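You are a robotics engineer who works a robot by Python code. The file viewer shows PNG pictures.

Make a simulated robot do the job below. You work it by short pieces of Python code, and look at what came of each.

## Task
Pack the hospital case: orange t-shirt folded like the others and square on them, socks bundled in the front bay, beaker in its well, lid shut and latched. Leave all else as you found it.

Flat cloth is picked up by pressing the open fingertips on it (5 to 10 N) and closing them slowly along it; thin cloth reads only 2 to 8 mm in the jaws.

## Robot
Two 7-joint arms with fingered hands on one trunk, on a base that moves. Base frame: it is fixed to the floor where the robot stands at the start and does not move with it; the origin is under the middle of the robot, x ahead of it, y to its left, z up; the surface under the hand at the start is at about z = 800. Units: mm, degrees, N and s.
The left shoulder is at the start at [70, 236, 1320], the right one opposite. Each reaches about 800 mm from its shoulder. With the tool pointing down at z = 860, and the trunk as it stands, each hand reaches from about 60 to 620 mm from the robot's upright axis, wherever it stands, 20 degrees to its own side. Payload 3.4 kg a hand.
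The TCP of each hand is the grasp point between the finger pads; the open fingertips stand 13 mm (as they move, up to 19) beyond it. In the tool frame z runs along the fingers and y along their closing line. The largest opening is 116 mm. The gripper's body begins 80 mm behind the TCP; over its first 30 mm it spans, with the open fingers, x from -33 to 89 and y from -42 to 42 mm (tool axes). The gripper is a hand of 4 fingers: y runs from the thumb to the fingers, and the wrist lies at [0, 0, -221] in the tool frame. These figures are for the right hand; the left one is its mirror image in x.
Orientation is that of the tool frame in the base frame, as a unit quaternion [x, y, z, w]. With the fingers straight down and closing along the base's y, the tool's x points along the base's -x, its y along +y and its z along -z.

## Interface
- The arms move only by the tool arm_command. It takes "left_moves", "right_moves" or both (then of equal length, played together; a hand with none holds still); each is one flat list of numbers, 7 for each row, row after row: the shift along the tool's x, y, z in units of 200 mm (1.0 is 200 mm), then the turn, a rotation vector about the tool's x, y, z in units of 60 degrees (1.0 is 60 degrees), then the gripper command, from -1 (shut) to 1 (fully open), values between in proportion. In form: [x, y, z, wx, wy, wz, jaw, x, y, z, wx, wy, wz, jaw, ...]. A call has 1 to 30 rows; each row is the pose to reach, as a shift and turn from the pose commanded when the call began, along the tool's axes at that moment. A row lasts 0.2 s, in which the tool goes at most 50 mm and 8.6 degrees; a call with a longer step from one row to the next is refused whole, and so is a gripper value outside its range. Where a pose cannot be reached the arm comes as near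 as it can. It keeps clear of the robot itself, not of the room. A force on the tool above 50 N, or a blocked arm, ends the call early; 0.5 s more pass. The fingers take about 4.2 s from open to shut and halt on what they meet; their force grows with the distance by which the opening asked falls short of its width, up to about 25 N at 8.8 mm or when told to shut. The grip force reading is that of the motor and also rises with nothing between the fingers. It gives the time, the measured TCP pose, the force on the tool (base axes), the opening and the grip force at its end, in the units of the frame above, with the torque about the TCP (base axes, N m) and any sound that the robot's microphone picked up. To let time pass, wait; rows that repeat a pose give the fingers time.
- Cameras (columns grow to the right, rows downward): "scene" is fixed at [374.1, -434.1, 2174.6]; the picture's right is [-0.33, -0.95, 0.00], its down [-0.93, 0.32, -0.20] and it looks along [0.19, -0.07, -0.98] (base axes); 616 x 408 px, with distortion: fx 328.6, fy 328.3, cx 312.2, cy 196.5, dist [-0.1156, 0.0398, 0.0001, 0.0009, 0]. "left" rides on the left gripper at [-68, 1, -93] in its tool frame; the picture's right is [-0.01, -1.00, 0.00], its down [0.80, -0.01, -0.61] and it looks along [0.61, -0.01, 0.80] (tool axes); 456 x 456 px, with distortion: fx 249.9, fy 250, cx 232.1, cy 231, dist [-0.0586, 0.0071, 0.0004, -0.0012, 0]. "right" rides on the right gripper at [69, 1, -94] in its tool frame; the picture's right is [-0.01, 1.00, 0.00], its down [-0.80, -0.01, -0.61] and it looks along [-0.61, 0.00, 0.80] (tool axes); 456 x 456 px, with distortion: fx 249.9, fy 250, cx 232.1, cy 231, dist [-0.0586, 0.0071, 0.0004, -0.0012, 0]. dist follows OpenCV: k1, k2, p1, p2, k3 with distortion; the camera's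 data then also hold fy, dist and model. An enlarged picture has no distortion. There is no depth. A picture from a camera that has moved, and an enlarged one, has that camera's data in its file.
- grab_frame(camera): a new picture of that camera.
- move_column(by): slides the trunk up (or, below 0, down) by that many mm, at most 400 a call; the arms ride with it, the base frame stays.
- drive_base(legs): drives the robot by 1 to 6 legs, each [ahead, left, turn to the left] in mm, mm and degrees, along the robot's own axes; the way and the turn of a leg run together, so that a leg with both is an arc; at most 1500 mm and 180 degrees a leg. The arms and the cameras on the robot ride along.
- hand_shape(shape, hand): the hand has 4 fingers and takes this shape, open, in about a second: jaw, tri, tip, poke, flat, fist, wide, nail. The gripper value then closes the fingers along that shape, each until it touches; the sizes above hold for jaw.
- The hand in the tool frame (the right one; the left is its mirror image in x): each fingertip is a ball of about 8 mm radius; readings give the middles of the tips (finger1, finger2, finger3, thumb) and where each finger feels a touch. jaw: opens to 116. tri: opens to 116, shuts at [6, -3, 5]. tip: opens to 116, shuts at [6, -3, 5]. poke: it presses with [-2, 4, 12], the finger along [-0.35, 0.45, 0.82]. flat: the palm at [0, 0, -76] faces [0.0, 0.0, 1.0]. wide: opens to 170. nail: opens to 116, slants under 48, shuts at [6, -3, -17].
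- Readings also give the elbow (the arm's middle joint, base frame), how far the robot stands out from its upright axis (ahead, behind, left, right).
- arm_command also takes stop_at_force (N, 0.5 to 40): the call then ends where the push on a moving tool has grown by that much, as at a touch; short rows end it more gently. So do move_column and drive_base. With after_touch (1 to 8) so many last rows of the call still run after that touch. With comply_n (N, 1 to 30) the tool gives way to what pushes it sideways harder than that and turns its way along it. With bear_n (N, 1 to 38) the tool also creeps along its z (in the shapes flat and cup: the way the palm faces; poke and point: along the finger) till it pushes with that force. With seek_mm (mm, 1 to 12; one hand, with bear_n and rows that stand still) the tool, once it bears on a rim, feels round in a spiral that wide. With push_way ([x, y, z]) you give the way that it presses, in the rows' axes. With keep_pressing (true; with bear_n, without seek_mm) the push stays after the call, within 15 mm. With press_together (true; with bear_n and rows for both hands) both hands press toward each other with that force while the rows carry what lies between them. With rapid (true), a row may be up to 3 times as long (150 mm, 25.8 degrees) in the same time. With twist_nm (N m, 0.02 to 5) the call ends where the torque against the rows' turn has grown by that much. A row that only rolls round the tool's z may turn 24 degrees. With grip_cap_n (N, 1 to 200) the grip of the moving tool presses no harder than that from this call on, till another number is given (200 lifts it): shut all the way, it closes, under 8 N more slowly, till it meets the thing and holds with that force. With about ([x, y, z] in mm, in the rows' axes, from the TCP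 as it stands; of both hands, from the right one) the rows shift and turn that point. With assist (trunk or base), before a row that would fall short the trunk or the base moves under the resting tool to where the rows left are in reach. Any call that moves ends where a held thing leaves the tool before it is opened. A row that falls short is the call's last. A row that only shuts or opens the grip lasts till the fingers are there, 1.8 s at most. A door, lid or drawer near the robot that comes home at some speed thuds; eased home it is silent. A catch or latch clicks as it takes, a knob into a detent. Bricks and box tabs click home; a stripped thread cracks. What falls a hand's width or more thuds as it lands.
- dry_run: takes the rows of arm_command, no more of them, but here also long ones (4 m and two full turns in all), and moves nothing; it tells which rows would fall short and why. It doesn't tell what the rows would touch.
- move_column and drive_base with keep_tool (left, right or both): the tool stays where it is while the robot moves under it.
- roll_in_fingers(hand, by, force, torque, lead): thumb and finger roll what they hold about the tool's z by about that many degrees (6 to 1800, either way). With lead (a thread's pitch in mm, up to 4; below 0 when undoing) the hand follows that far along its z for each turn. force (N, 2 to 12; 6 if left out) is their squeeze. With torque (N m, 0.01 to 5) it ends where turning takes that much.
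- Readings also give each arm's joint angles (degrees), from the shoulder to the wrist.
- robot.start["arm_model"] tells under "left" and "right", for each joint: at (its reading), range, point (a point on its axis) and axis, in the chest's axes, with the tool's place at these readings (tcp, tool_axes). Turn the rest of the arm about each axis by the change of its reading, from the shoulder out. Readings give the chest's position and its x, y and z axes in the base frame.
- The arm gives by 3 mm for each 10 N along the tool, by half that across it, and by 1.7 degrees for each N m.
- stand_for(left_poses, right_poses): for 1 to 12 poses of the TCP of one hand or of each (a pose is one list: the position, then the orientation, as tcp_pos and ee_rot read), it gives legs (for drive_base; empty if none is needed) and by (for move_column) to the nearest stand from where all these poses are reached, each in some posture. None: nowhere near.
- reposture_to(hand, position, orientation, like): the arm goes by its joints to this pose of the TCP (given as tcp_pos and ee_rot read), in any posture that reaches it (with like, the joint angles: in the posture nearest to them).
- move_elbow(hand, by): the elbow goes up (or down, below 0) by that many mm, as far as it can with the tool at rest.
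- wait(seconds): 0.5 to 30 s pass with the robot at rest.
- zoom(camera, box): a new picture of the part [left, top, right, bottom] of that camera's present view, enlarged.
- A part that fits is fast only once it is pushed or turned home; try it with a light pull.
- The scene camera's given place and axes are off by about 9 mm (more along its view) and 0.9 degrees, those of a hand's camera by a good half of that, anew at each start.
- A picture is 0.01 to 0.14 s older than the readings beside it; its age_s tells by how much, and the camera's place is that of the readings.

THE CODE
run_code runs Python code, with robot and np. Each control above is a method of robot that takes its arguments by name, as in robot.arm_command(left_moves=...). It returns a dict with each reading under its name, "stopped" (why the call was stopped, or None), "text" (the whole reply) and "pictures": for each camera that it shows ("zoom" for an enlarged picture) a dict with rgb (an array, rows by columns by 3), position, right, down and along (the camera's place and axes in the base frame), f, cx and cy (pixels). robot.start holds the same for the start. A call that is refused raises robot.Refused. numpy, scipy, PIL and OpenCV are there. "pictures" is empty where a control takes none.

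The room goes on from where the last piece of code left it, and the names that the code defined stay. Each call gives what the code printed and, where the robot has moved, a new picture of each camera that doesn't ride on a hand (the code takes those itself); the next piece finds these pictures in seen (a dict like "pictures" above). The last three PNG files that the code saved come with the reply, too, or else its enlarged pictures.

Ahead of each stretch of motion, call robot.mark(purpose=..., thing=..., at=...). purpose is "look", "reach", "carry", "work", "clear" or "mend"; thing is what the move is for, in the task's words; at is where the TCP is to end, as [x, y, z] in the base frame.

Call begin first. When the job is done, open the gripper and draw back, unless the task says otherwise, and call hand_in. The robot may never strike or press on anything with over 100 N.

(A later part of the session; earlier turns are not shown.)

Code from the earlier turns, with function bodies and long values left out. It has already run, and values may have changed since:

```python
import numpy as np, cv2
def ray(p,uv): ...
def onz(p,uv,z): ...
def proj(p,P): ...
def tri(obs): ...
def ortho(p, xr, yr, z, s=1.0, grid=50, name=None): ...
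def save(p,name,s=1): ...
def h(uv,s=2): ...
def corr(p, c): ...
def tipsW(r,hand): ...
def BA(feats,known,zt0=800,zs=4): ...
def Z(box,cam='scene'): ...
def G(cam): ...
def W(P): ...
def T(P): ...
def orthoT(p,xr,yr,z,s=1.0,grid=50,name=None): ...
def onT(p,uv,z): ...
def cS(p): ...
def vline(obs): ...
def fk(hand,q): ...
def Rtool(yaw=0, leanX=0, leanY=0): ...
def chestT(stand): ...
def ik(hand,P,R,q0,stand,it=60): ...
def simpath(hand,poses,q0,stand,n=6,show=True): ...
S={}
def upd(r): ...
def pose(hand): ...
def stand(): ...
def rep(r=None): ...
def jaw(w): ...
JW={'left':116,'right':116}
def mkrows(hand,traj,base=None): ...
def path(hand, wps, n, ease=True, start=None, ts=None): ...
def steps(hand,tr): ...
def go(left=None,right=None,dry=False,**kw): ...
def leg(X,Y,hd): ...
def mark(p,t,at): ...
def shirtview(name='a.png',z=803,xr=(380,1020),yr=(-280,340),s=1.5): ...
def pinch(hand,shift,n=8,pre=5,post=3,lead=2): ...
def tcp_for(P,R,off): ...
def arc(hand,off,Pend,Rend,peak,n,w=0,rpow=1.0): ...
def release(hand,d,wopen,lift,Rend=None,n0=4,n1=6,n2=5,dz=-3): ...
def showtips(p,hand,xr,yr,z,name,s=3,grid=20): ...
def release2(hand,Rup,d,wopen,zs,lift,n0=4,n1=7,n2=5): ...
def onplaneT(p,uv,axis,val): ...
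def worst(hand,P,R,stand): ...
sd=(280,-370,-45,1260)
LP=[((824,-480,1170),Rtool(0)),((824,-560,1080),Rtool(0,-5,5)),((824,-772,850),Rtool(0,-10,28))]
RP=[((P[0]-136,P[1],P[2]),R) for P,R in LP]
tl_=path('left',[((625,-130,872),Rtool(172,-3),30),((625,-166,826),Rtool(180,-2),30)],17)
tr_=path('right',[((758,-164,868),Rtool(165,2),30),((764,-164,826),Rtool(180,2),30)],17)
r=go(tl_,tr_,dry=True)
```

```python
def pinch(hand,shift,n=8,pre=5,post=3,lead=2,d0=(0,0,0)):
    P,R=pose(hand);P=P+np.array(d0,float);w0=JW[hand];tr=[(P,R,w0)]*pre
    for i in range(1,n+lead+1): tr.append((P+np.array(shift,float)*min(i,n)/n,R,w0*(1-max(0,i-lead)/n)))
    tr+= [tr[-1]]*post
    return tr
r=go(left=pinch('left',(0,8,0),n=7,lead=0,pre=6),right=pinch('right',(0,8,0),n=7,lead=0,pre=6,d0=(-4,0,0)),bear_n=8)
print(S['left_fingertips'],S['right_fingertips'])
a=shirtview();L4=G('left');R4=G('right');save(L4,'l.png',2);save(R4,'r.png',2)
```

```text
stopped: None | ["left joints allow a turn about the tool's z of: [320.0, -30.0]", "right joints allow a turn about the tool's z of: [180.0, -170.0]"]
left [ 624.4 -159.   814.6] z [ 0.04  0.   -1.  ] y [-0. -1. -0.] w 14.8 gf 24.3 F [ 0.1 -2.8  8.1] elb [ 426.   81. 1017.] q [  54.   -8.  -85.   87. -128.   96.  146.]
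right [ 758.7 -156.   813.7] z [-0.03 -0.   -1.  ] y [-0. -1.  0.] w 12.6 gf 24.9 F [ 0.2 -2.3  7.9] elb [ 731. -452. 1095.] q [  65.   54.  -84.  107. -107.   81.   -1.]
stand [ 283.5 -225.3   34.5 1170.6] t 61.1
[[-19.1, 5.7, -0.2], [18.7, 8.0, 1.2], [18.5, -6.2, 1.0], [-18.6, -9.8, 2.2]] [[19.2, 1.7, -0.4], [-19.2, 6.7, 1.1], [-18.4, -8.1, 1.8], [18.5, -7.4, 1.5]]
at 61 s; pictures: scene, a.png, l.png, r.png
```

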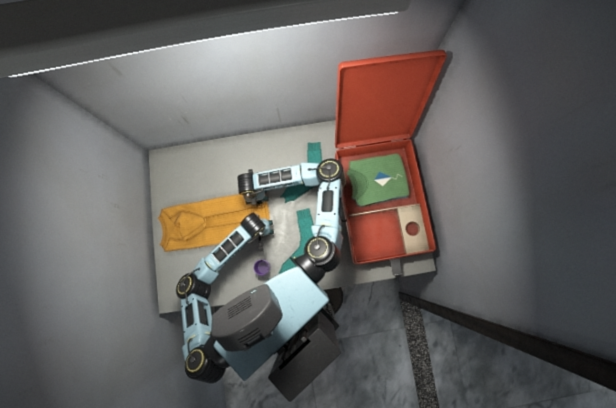

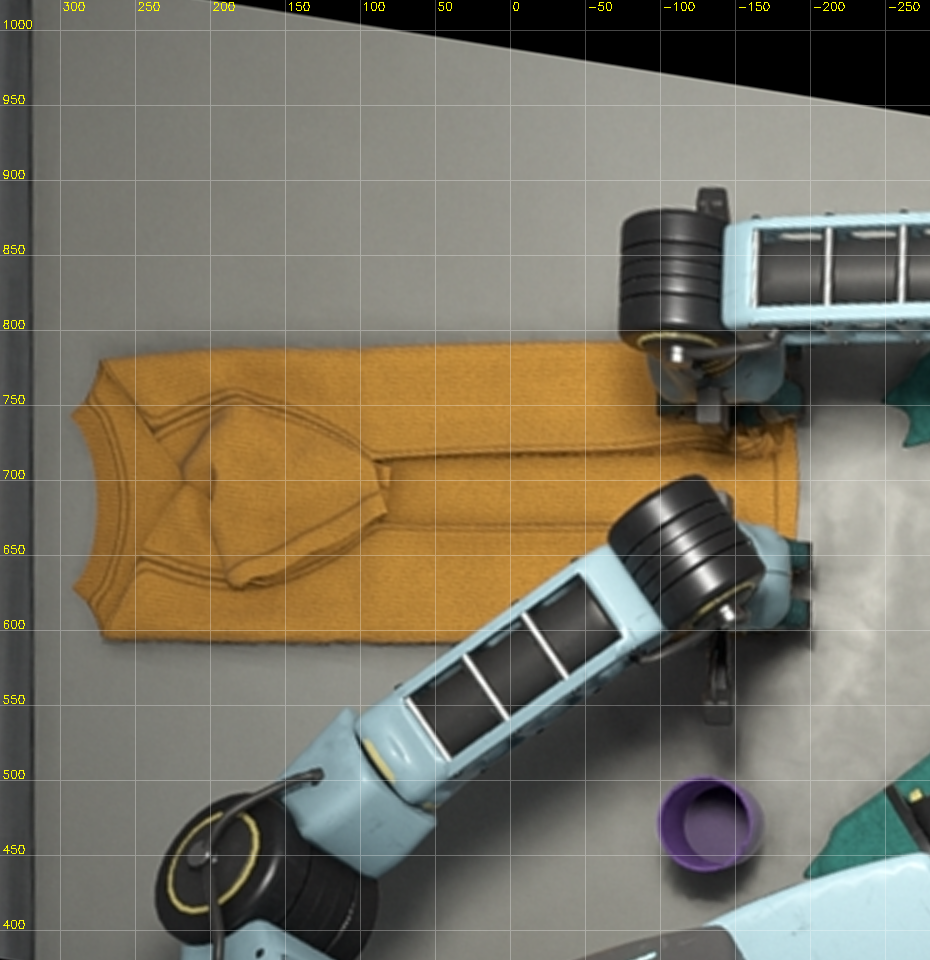

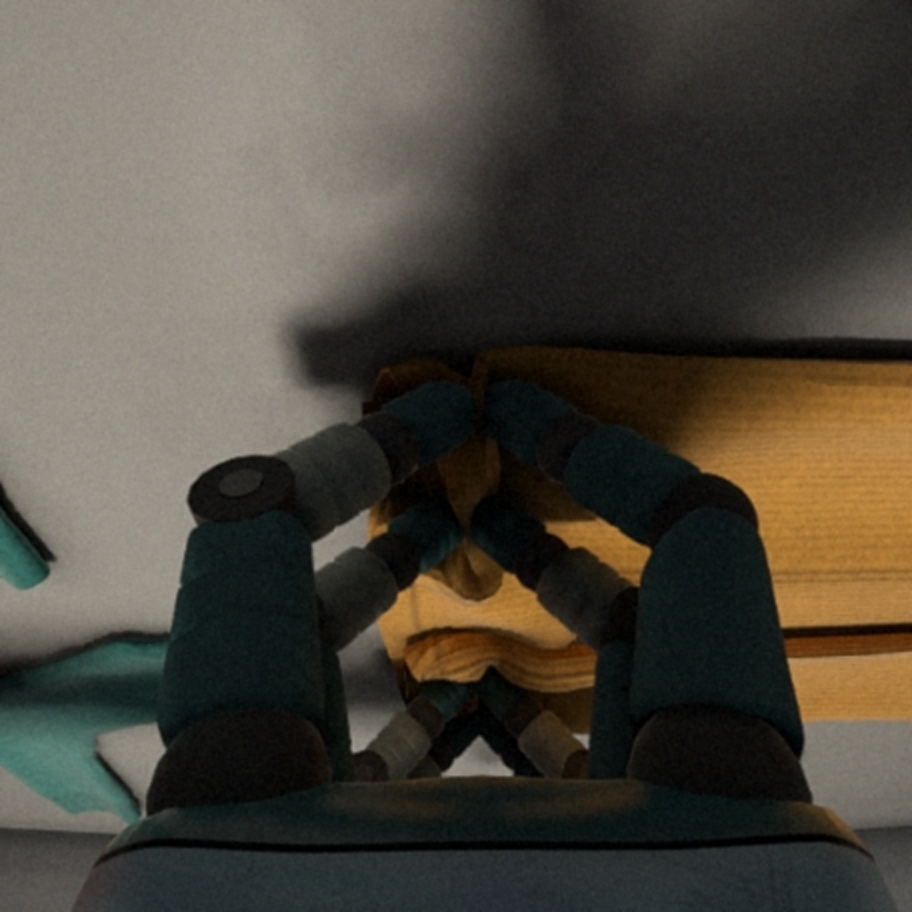

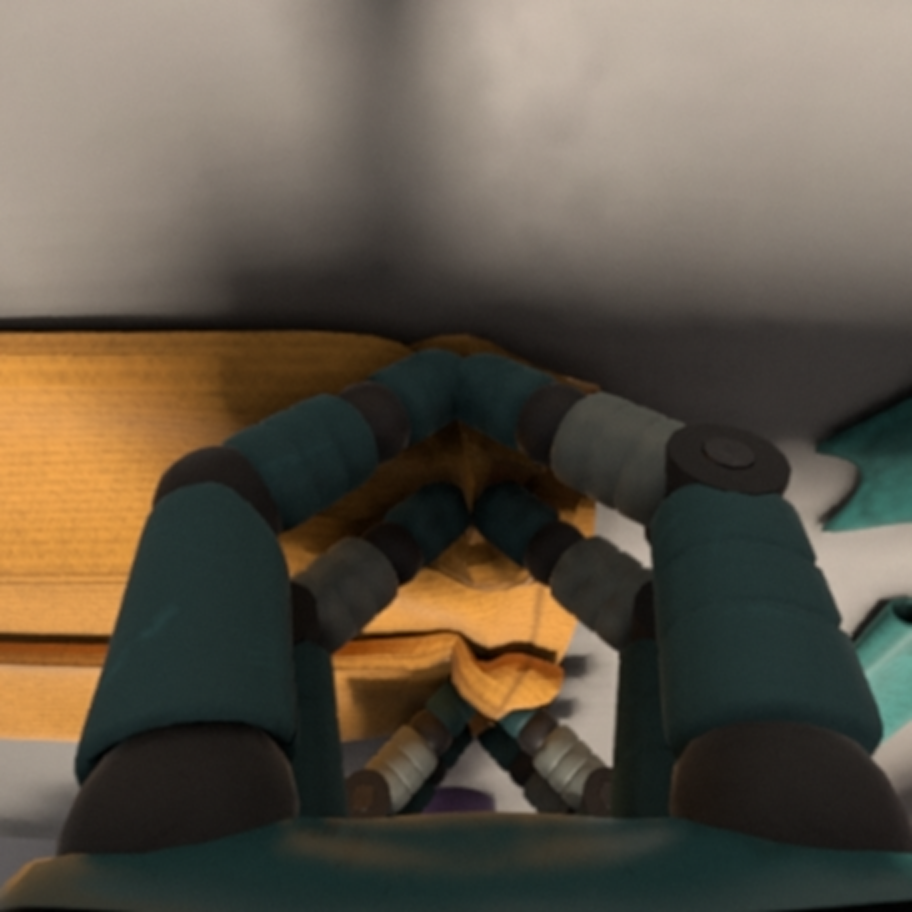

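```python
PL,RL=pose('left');PR,RR=pose('right')
tl_=path('left',[((624,-168,845),Rtool(180,-2,3),0),((624,-190,875),Rtool(180,-2,6),0)],6)
tr_=path('right',[((760,-165,845),Rtool(180,2,3),0),((760,-187,875),Rtool(180,2,6),0)],6)
mark('work','orange t-shirt',(624,-320,915))
go(tl_,tr_)
a=Z([150,165,315,275]);save(a,'a.png',2);L4=G('left');R4=G('right');save(L4,'l.png',2);save(R4,'r.png',2)
```

```text
stopped: stopped in row 5 (right hand): the held thing left the tool; the commanded pose is now the measured one | ["left joints allow a turn about the tool's z of: [320.0, -30.0]", "right joints allow a turn about the tool's z of: [170.0, -170.0]", 'stopped in row 5 (right hand): the held thing left the tool; the commanded pose is now the measured one']
left [ 623.9 -182.   865.6] z [ 0.04 -0.09 -1.  ] y [-0.   -1.    0.09] w 14.3 gf 25.3 F [-0.2  0.2 -0.4] elb [ 434.   77. 1027.] q [  56.   -9.  -79.   91. -124.   99.  148.]
right [ 759.5 -179.2  864.9] z [-0.04 -0.08 -1.  ] y [ 0.   -1.    0.08] w 3.9 gf 0.0 F [0.2 0.3 0.2] elb [ 733. -463. 1114.] q [  70.   57.  -82.  112. -101.   91.   -1.]
stand [ 285.2 -224.3   34.5 1170.6] t 62.5
at 64 s; pictures: scene, a.png, l.png, r.png
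```

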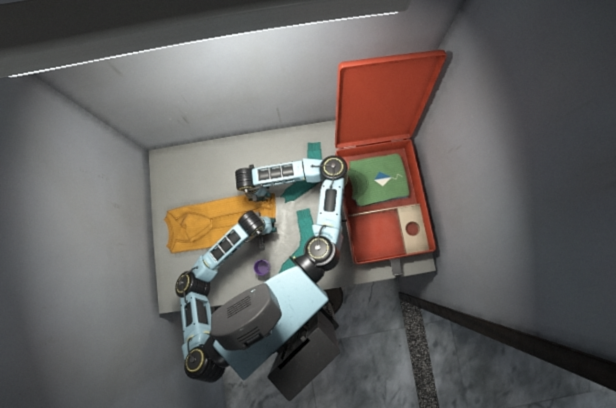

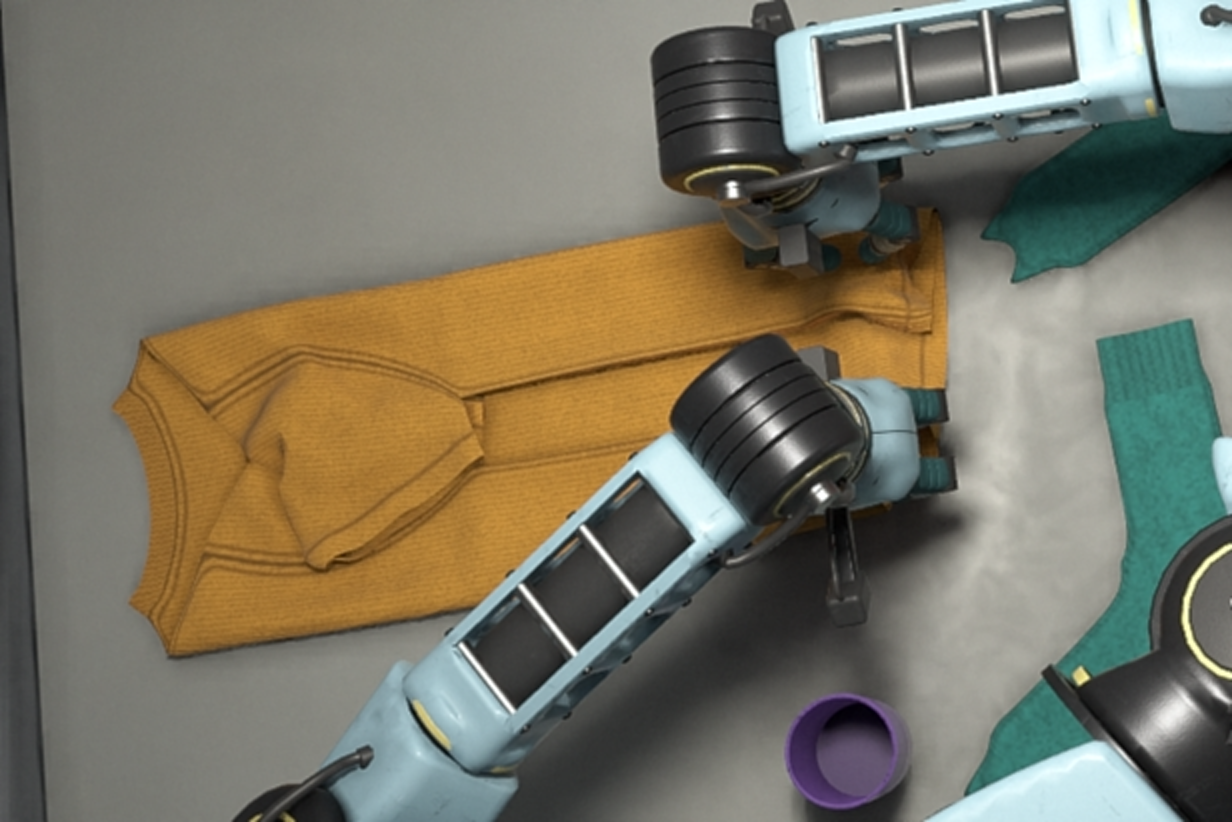

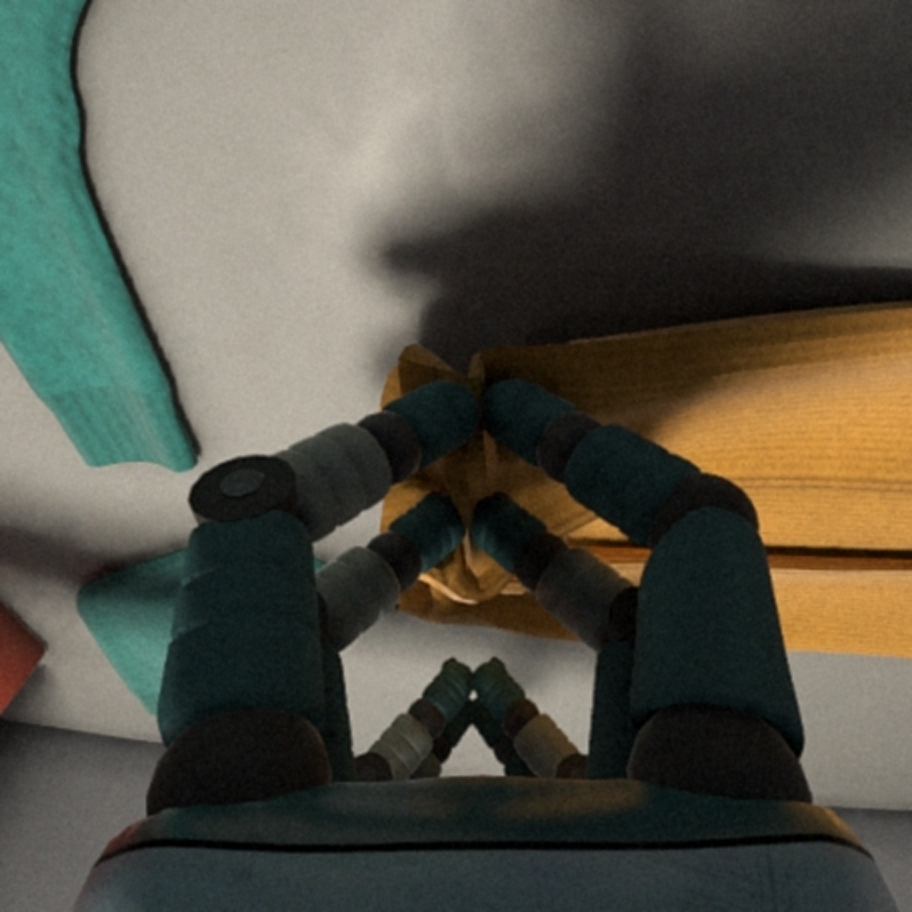

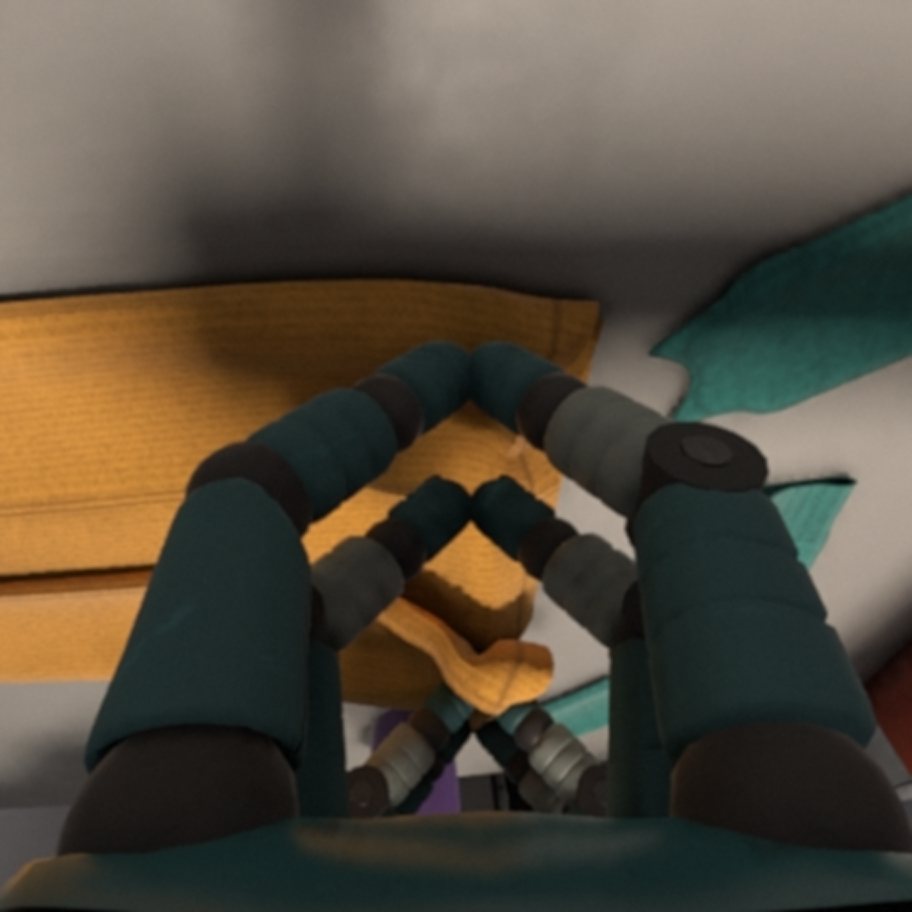

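```python
JW['right']=0
showtips(R4,'right',(660,840),(-270,-70),806,'r.png')
orthoT(a,(560,840),(-280,340),805,2,name='a.png')
b=Z([255,190,290,225]);orthoT(b,(660,840),(-270,-70),806,3,grid=20,name='b.png');
```

```text
at 64 s; pictures: r.png, a.png, b.png
```

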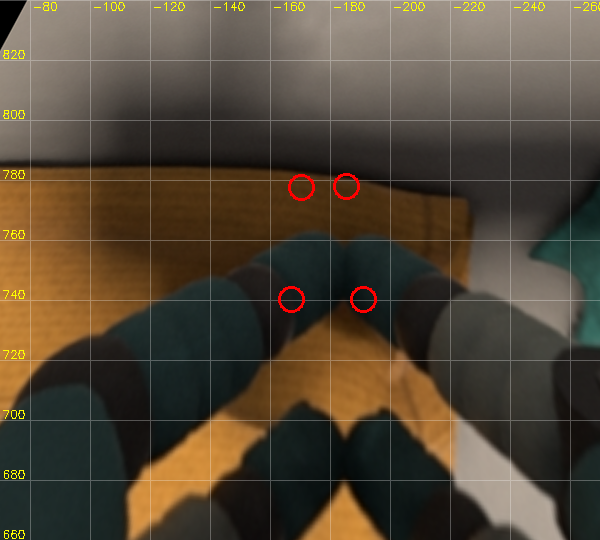

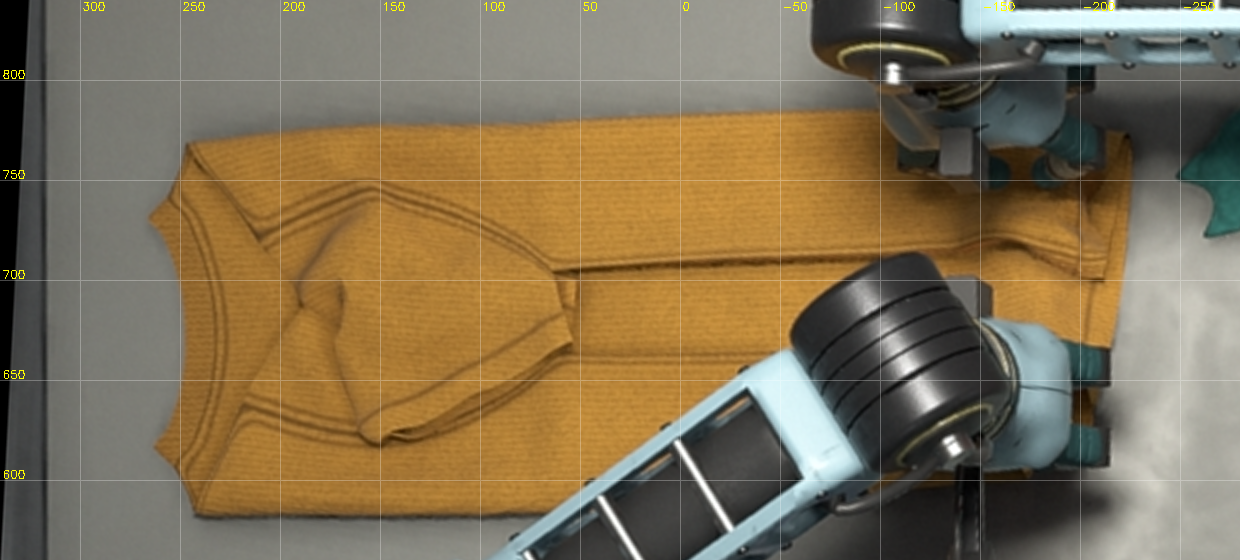

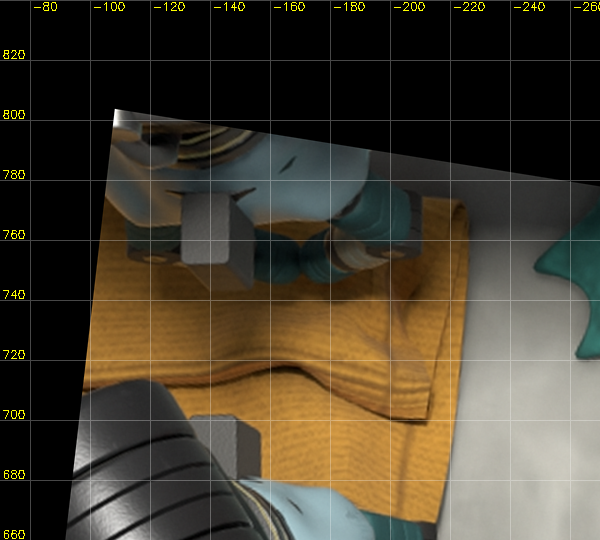

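```python
mark('mend','orange t-shirt hem corner',(749,-183,816))
JW['right']=20
tr_=path('right',[((752,-182,845),Rtool(178,1),37),((749,-183,828),Rtool(178,1),37)],5)
tr_+= [tr_[-1]]*2
go(right=tr_)
R4=G('right');showtips(R4,'right',(660,840),(-270,-70),806,'a.png')
r=go(right=pinch('right',(0,0,0),n=12,lead=0,pre=7),bear_n=10)
print(S['right_fingertips'])
L4=G('left');R4=G('right');save(L4,'l.png',2);save(R4,'r.png',2)
```

```text
stopped: None | ["right joints allow a turn about the tool's z of: [170.0, -170.0]"]
left [ 623.9 -182.   865.4] z [ 0.04 -0.09 -1.  ] y [-0.   -1.    0.09] w 14.3 gf 25.0 F [-0.1  0.3 -0.8] elb [ 434.   77. 1027.] q [  56.   -9.  -79.   91. -124.   99.  148.]
right [ 749.2 -182.9  828.1] z [-0.02 -0.   -1.  ] y [-0.04 -1.    0.  ] w 37.5 gf 0.1 F [0.  0.3 0.7] elb [ 724. -482. 1105.] q [  64.   60.  -83.  116. -107.   82.    2.]
stand [ 285.3 -224.3   34.5 1170.6] t 65.2
stopped: None | ["right joints allow a turn about the tool's z of: [170.0, -170.0]"]
left [ 623.4 -182.1  865.7] z [ 0.04 -0.09 -1.  ] y [-0.   -1.    0.09] w 14.3 gf 24.7 F [ 0.3  0.8 -0.6] elb [ 434.   77. 1027.] q [  56.   -9.  -79.   91. -124.   99.  148.]
right [ 748.8 -182.4  814.9] z [-0.02  0.   -1.  ] y [-0.04 -1.   -0.  ] w 11.8 gf 24.4 F [0.2 0.4 9.8] elb [ 723. -480. 1100.] q [  63.   60.  -84.  114. -109.   80.    2.]
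stand [ 284.  -224.4   34.5 1170.6] t 72.0
[[18.6, 7.7, 1.5], [-18.9, 8.1, 2.9], [-19.1, -9.5, 3.1], [18.1, -9.7, 1.8]]
at 72 s; pictures: scene, a.png, l.png, r.png
```

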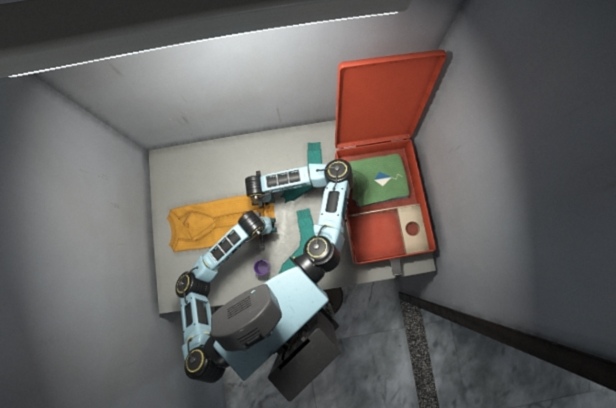

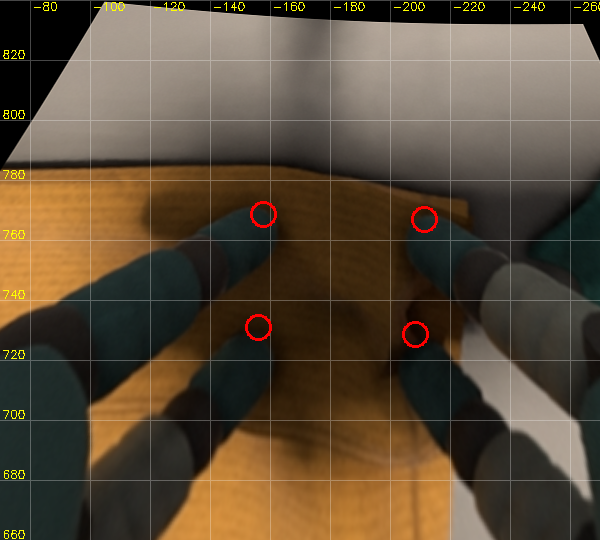

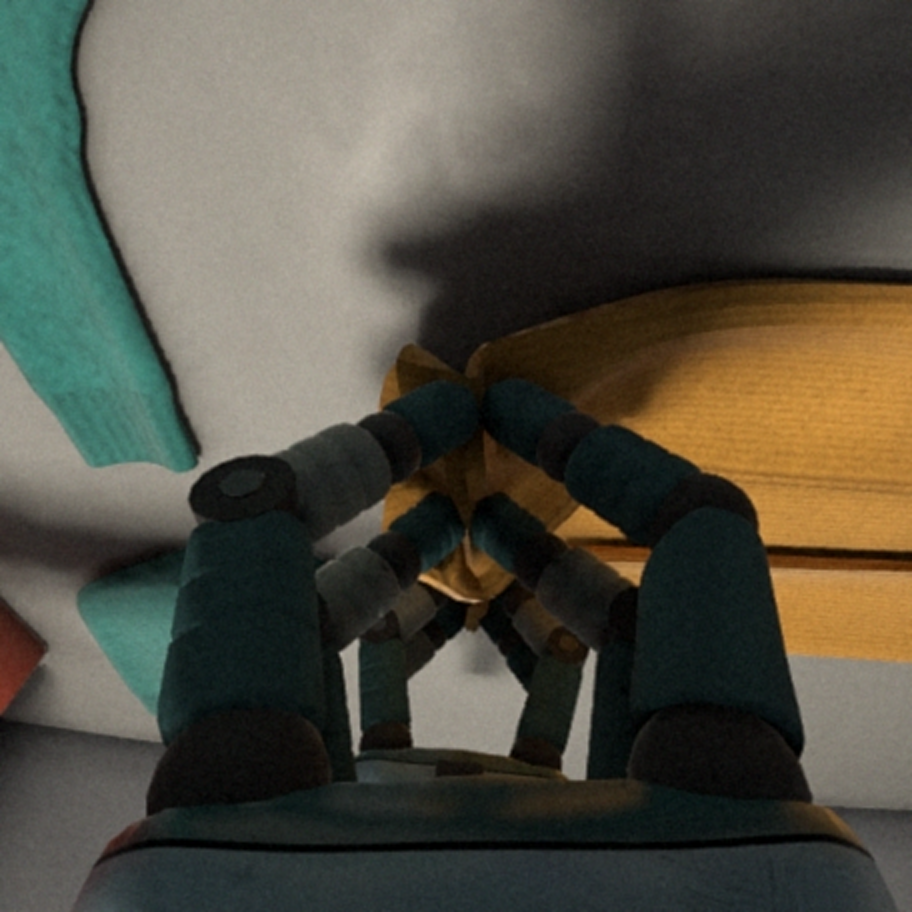

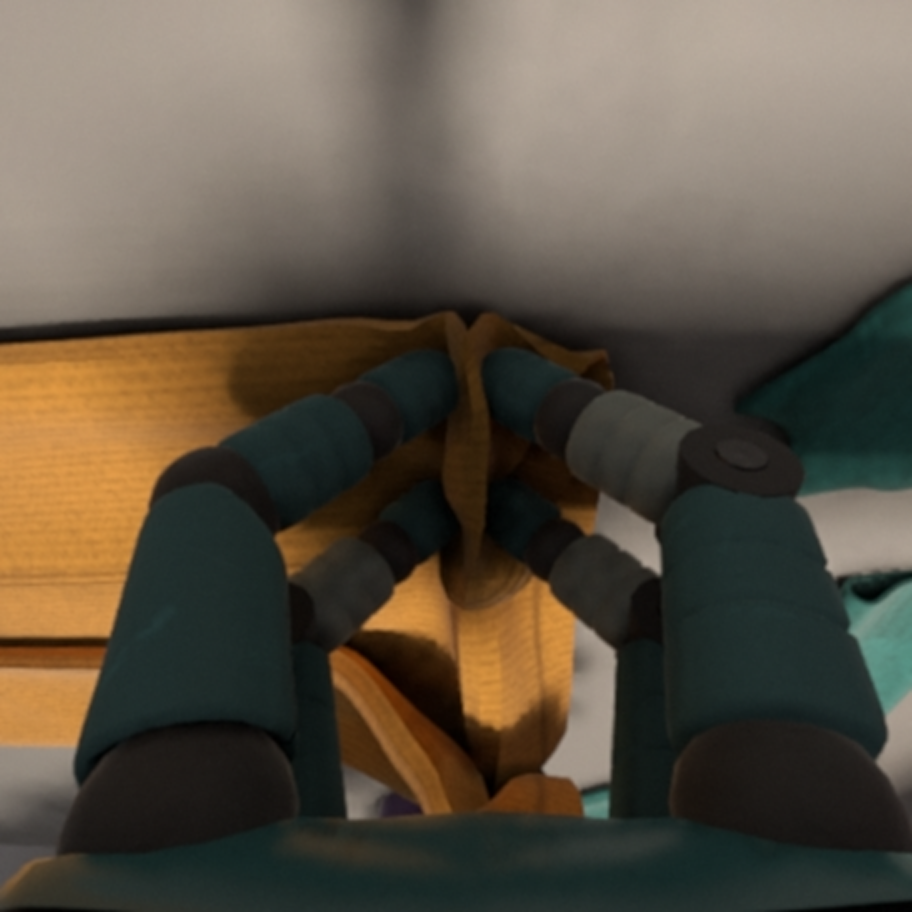

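```python
tl_=path('left',[((620,-200,880),Rtool(180,-2,6),0),((614,-256,915),Rtool(180,-2,10),0)],10,ts=[0.5,1])
tr_=path('right',[((750,-190,868),Rtool(178,2,5),0),((752,-241,915),Rtool(178,2,10),0)],10,ts=[0.5,1])
r=go(tl_,tr_,dry=True)
if 'every row' in r['text']:
    mark('work','orange t-shirt',(614,-256,915))
    go(tl_,tr_)
    a=Z([150,165,315,275]);orthoT(a,(540,840),(-320,340),805,1.8,name='a.png');L4=G('left');R4=G('right');save(L4,'l.png',2);save(R4,'r.png',2)
```

```text
[('left', (np.float64(17.2), np.float64(1.2))), ('right', (np.float64(18.3), np.float64(1.6)))]
every row is in reach
stopped: None | ["left joints allow a turn about the tool's z of: [330.0, 0.0]", "right joints allow a turn about the tool's z of: [170.0, -170.0]"]
left [ 614.4 -255.3  914.8] z [ 0.04 -0.17 -0.98] y [-0.   -0.98  0.17] w 13.7 gf 24.6 F [ 0.8  0.8 -0.3] elb [ 455.   37. 1051.] q [  60.  -19.  -78.   88. -118.   99.  155.]
right [ 751.8 -241.1  911.5] z [-0.04 -0.17 -0.98] y [-0.03 -0.98  0.17] w 11.8 gf 24.7 F [ 0.2  0.1 -0.5] elb [ 718. -505. 1135.] q [ 72.  67. -78. 122. -96. 100.   0.]
stand [ 285.3 -224.9   34.5 1169.8] t 74.7
at 75 s; pictures: scene, a.png, l.png, r.png
```

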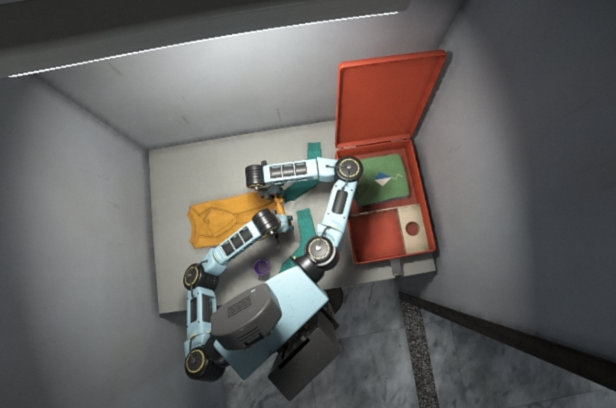

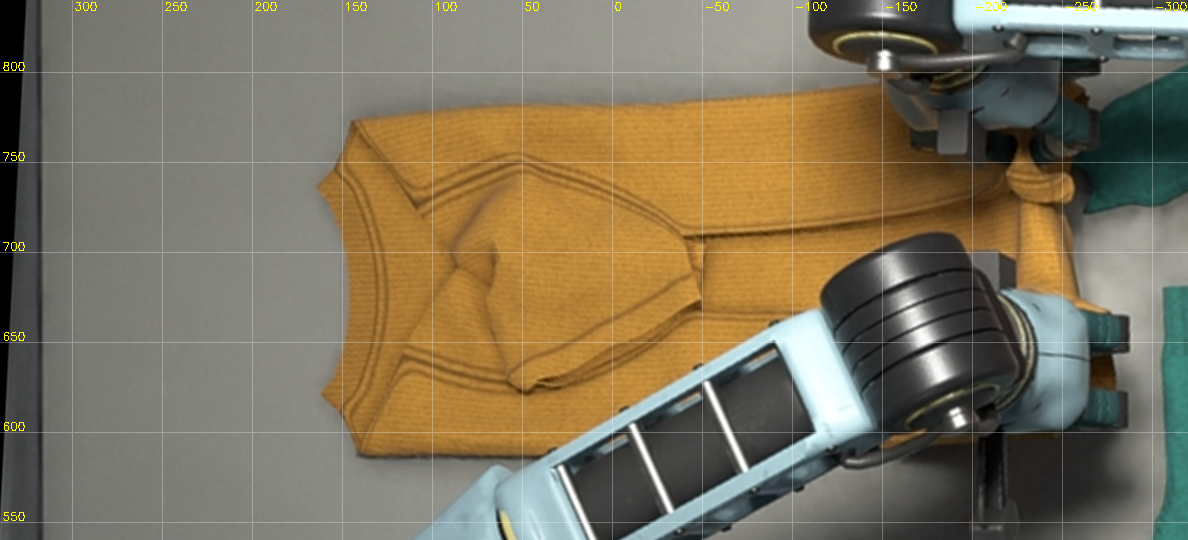

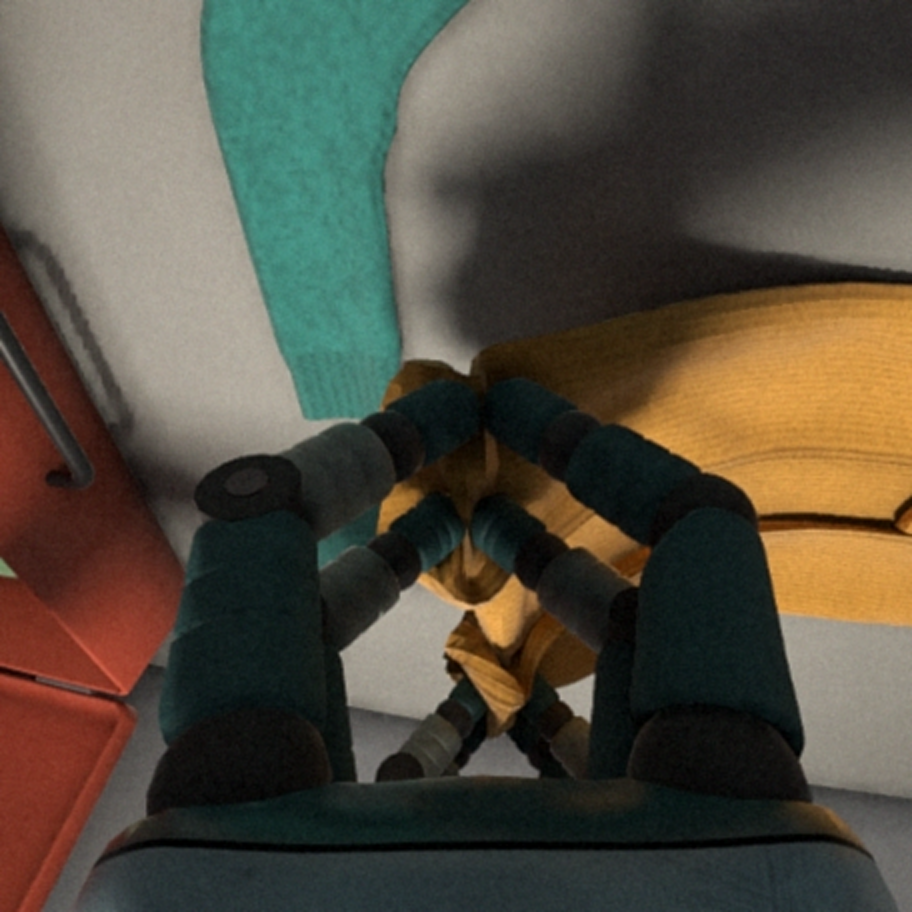

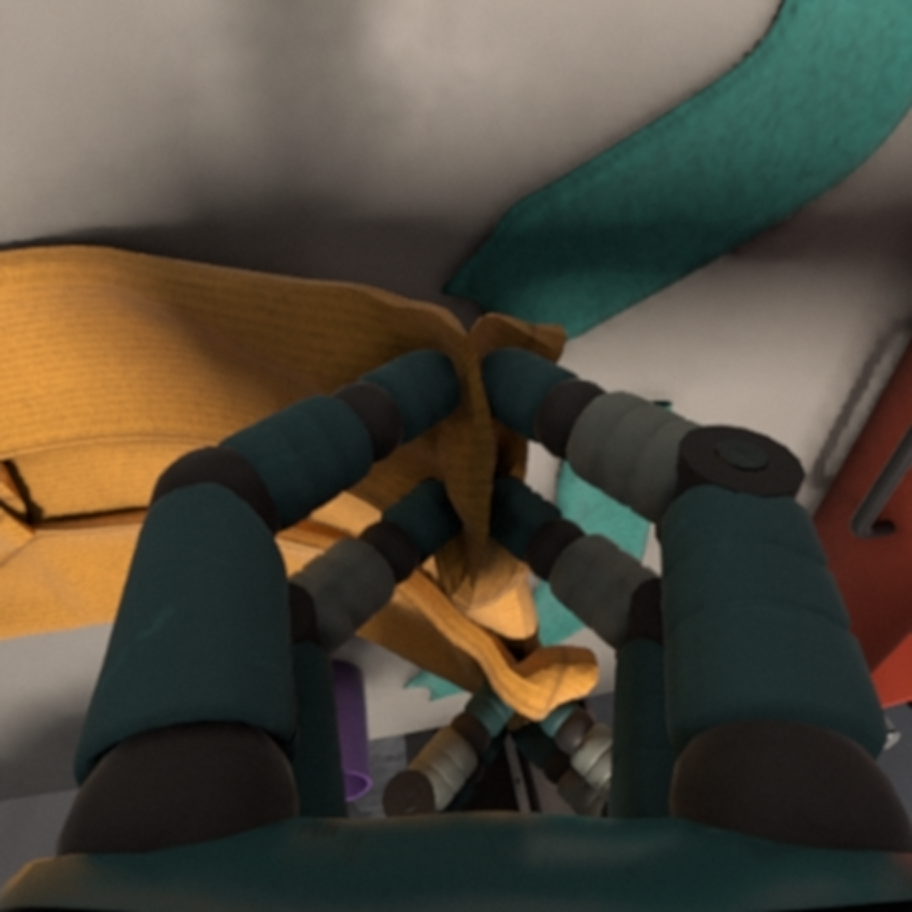

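```python
def foldpath(hand,X,dY,yaw,lx,n=24):
    w=[((X+2,-195+dY,958),Rtool(yaw,lx,7),0),((X+1,-95+dY,978),Rtool(yaw,lx,2),0),((X,10+dY*0.2-0,945),Rtool(yaw,lx,-4),0),((X,85-dY,880),Rtool(yaw,lx,-8),0),((X,116-dY,842),Rtool(yaw,lx,-10),0)]
    return path(hand,w,n)
tl_=foldpath('left',612,0,180,-2);tr_=foldpath('right',749,12,180,2)
r=go(tl_,tr_,dry=True)
if 'every row' in r['text']:
    mark('work','orange t-shirt',(612,116,842))
    go(tl_,tr_)
    a=Z([150,165,315,275]);orthoT(a,(540,840),(-220,240),808,2.4,name='a.png');L4=G('left');R4=G('right');save(L4,'l.png',2);save(R4,'r.png',2)
```

```text
[('left', (np.float64(28.9), np.float64(1.5))), ('right', (np.float64(27.9), np.float64(1.6)))]
every row is in reach
stopped: None | ["left joints allow a turn about the tool's z of: [300.0, -70.0]", "right joints allow a turn about the tool's z of: [180.0, -160.0]"]
left [613.4 115.4 842.1] z [ 0.04  0.17 -0.98] y [-0.   -0.99 -0.17] w 13.4 gf 25.0 F [-0.3 -1.2  0. ] elb [ 349.  238. 1105.] q [  75.   29.  -92.  101. -114.   88.  128.]
right [749.6 103.2 840.2] z [-0.03  0.17 -0.99] y [-0.   -0.99 -0.17] w 11.5 gf 25.1 F [-0.9 -0.2 -0.3] elb [ 696. -235. 1089.] q [  72.    7.  -81.   58. -106.   77.   -6.]
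stand [ 284.9 -222.    34.5 1170.1] t 81.1
at 81 s; pictures: scene, a.png, l.png, r.png
```

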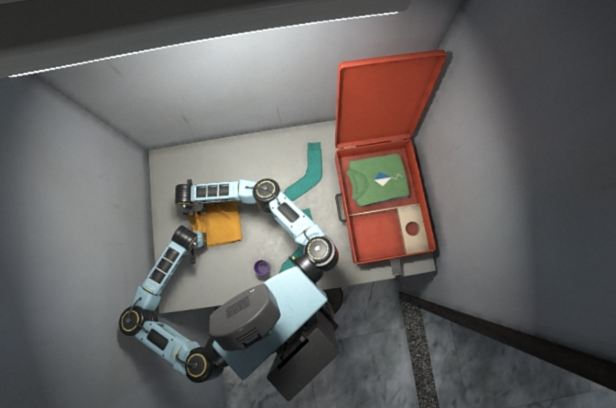

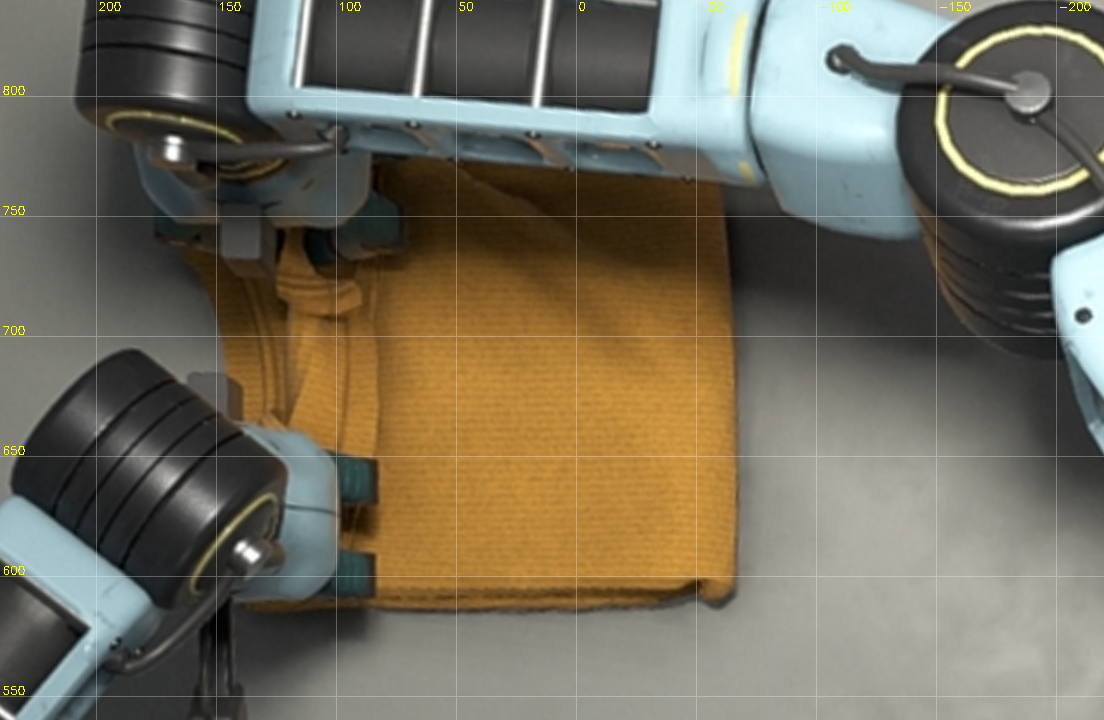

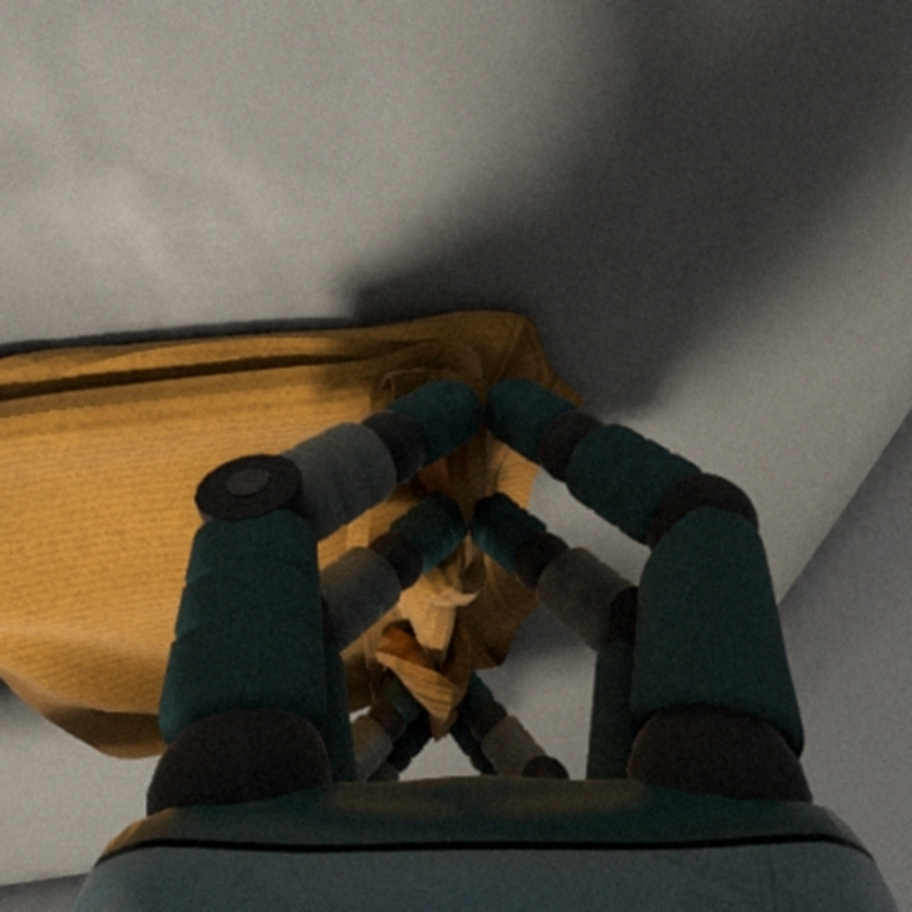

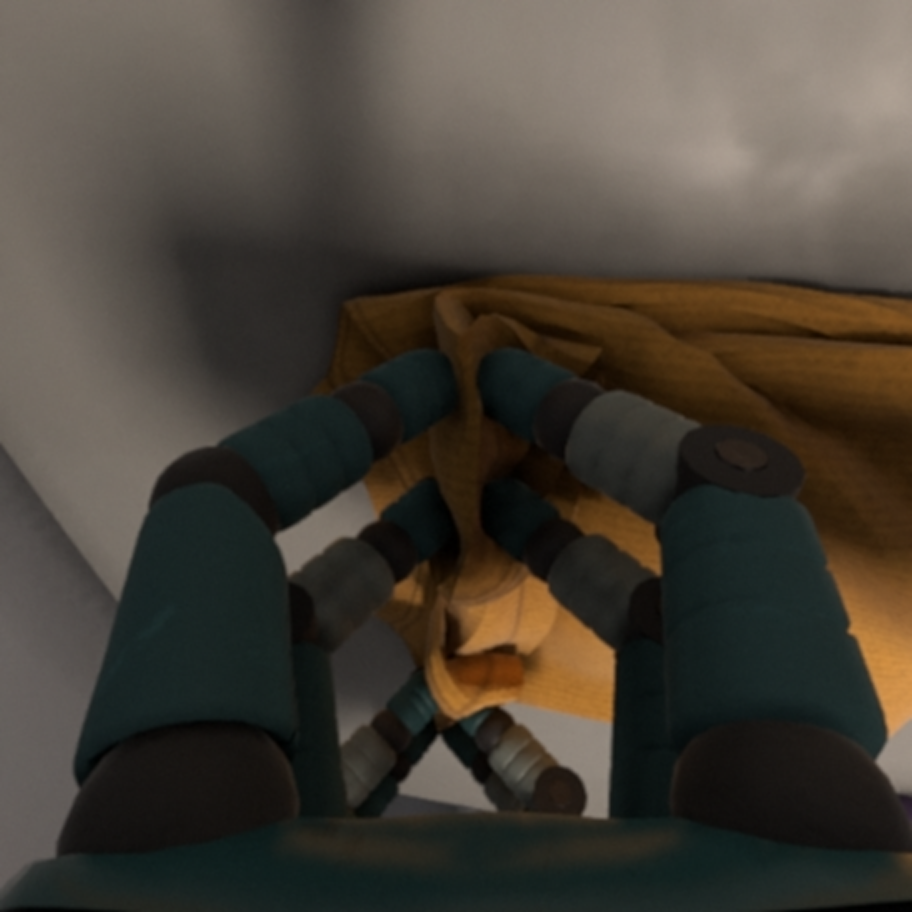

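```python
def rel3(hand,X,yaw,lx):
    P,R=pose(hand)
    tr=release2(hand,Rtool(yaw,lx,-10),(0,34,0),22,831,(0,0,0),n0=3,n1=5,n2=0)
    JW[hand]=22
    tr+=path(hand,[((X,tr[-1][0][1]-12,870),Rtool(yaw,lx,-8),26),((X,40,895),Rtool(yaw,lx,-4),32),((X,-58,872),Rtool(yaw,lx,0),36)],12,start=tr[-1][:2])
    return tr
tl_=rel3('left',613,180,-2);tr_=rel3('right',750,180,2)
r=go(tl_,tr_,dry=True)
if 'every row' in r['text']:
    mark('clear','orange t-shirt',(613,-58,872))
    go(tl_,tr_)
    a=Z([150,165,315,275]);orthoT(a,(540,840),(-220,240),812,2.4,name='a.png');L4=G('left');R4=G('right');save(L4,'l.png',2);save(R4,'r.png',2)
```

```text
[('left', (np.float64(34.4), np.float64(1.2))), ('right', (np.float64(32.4), np.float64(1.3)))]
every row is in reach
stopped: None | ["left joints allow a turn about the tool's z of: [320.0, -40.0]", "right joints allow a turn about the tool's z of: [170.0, -170.0]"]
left [614.3 -58.3 871.1] z [ 0.03  0.   -1.  ] y [ 0.01 -1.   -0.  ] w 34.2 gf 0.1 F [-0.5  0.2  0.2] elb [ 414.  178. 1096.] q [  74.   11.  -89.  102. -108.   90.  147.]
right [750.6 -58.8 872.3] z [-0.04  0.   -1.  ] y [-0. -1. -0.] w 33.9 gf 0.0 F [0.3 0.6 0.2] elb [ 743. -364. 1102.] q [  72.   36.  -81.   96. -102.   90.    3.]
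stand [ 285.2 -223.2   34.5 1170.7] t 86.3
at 86 s; pictures: scene, a.png, l.png, r.png
```

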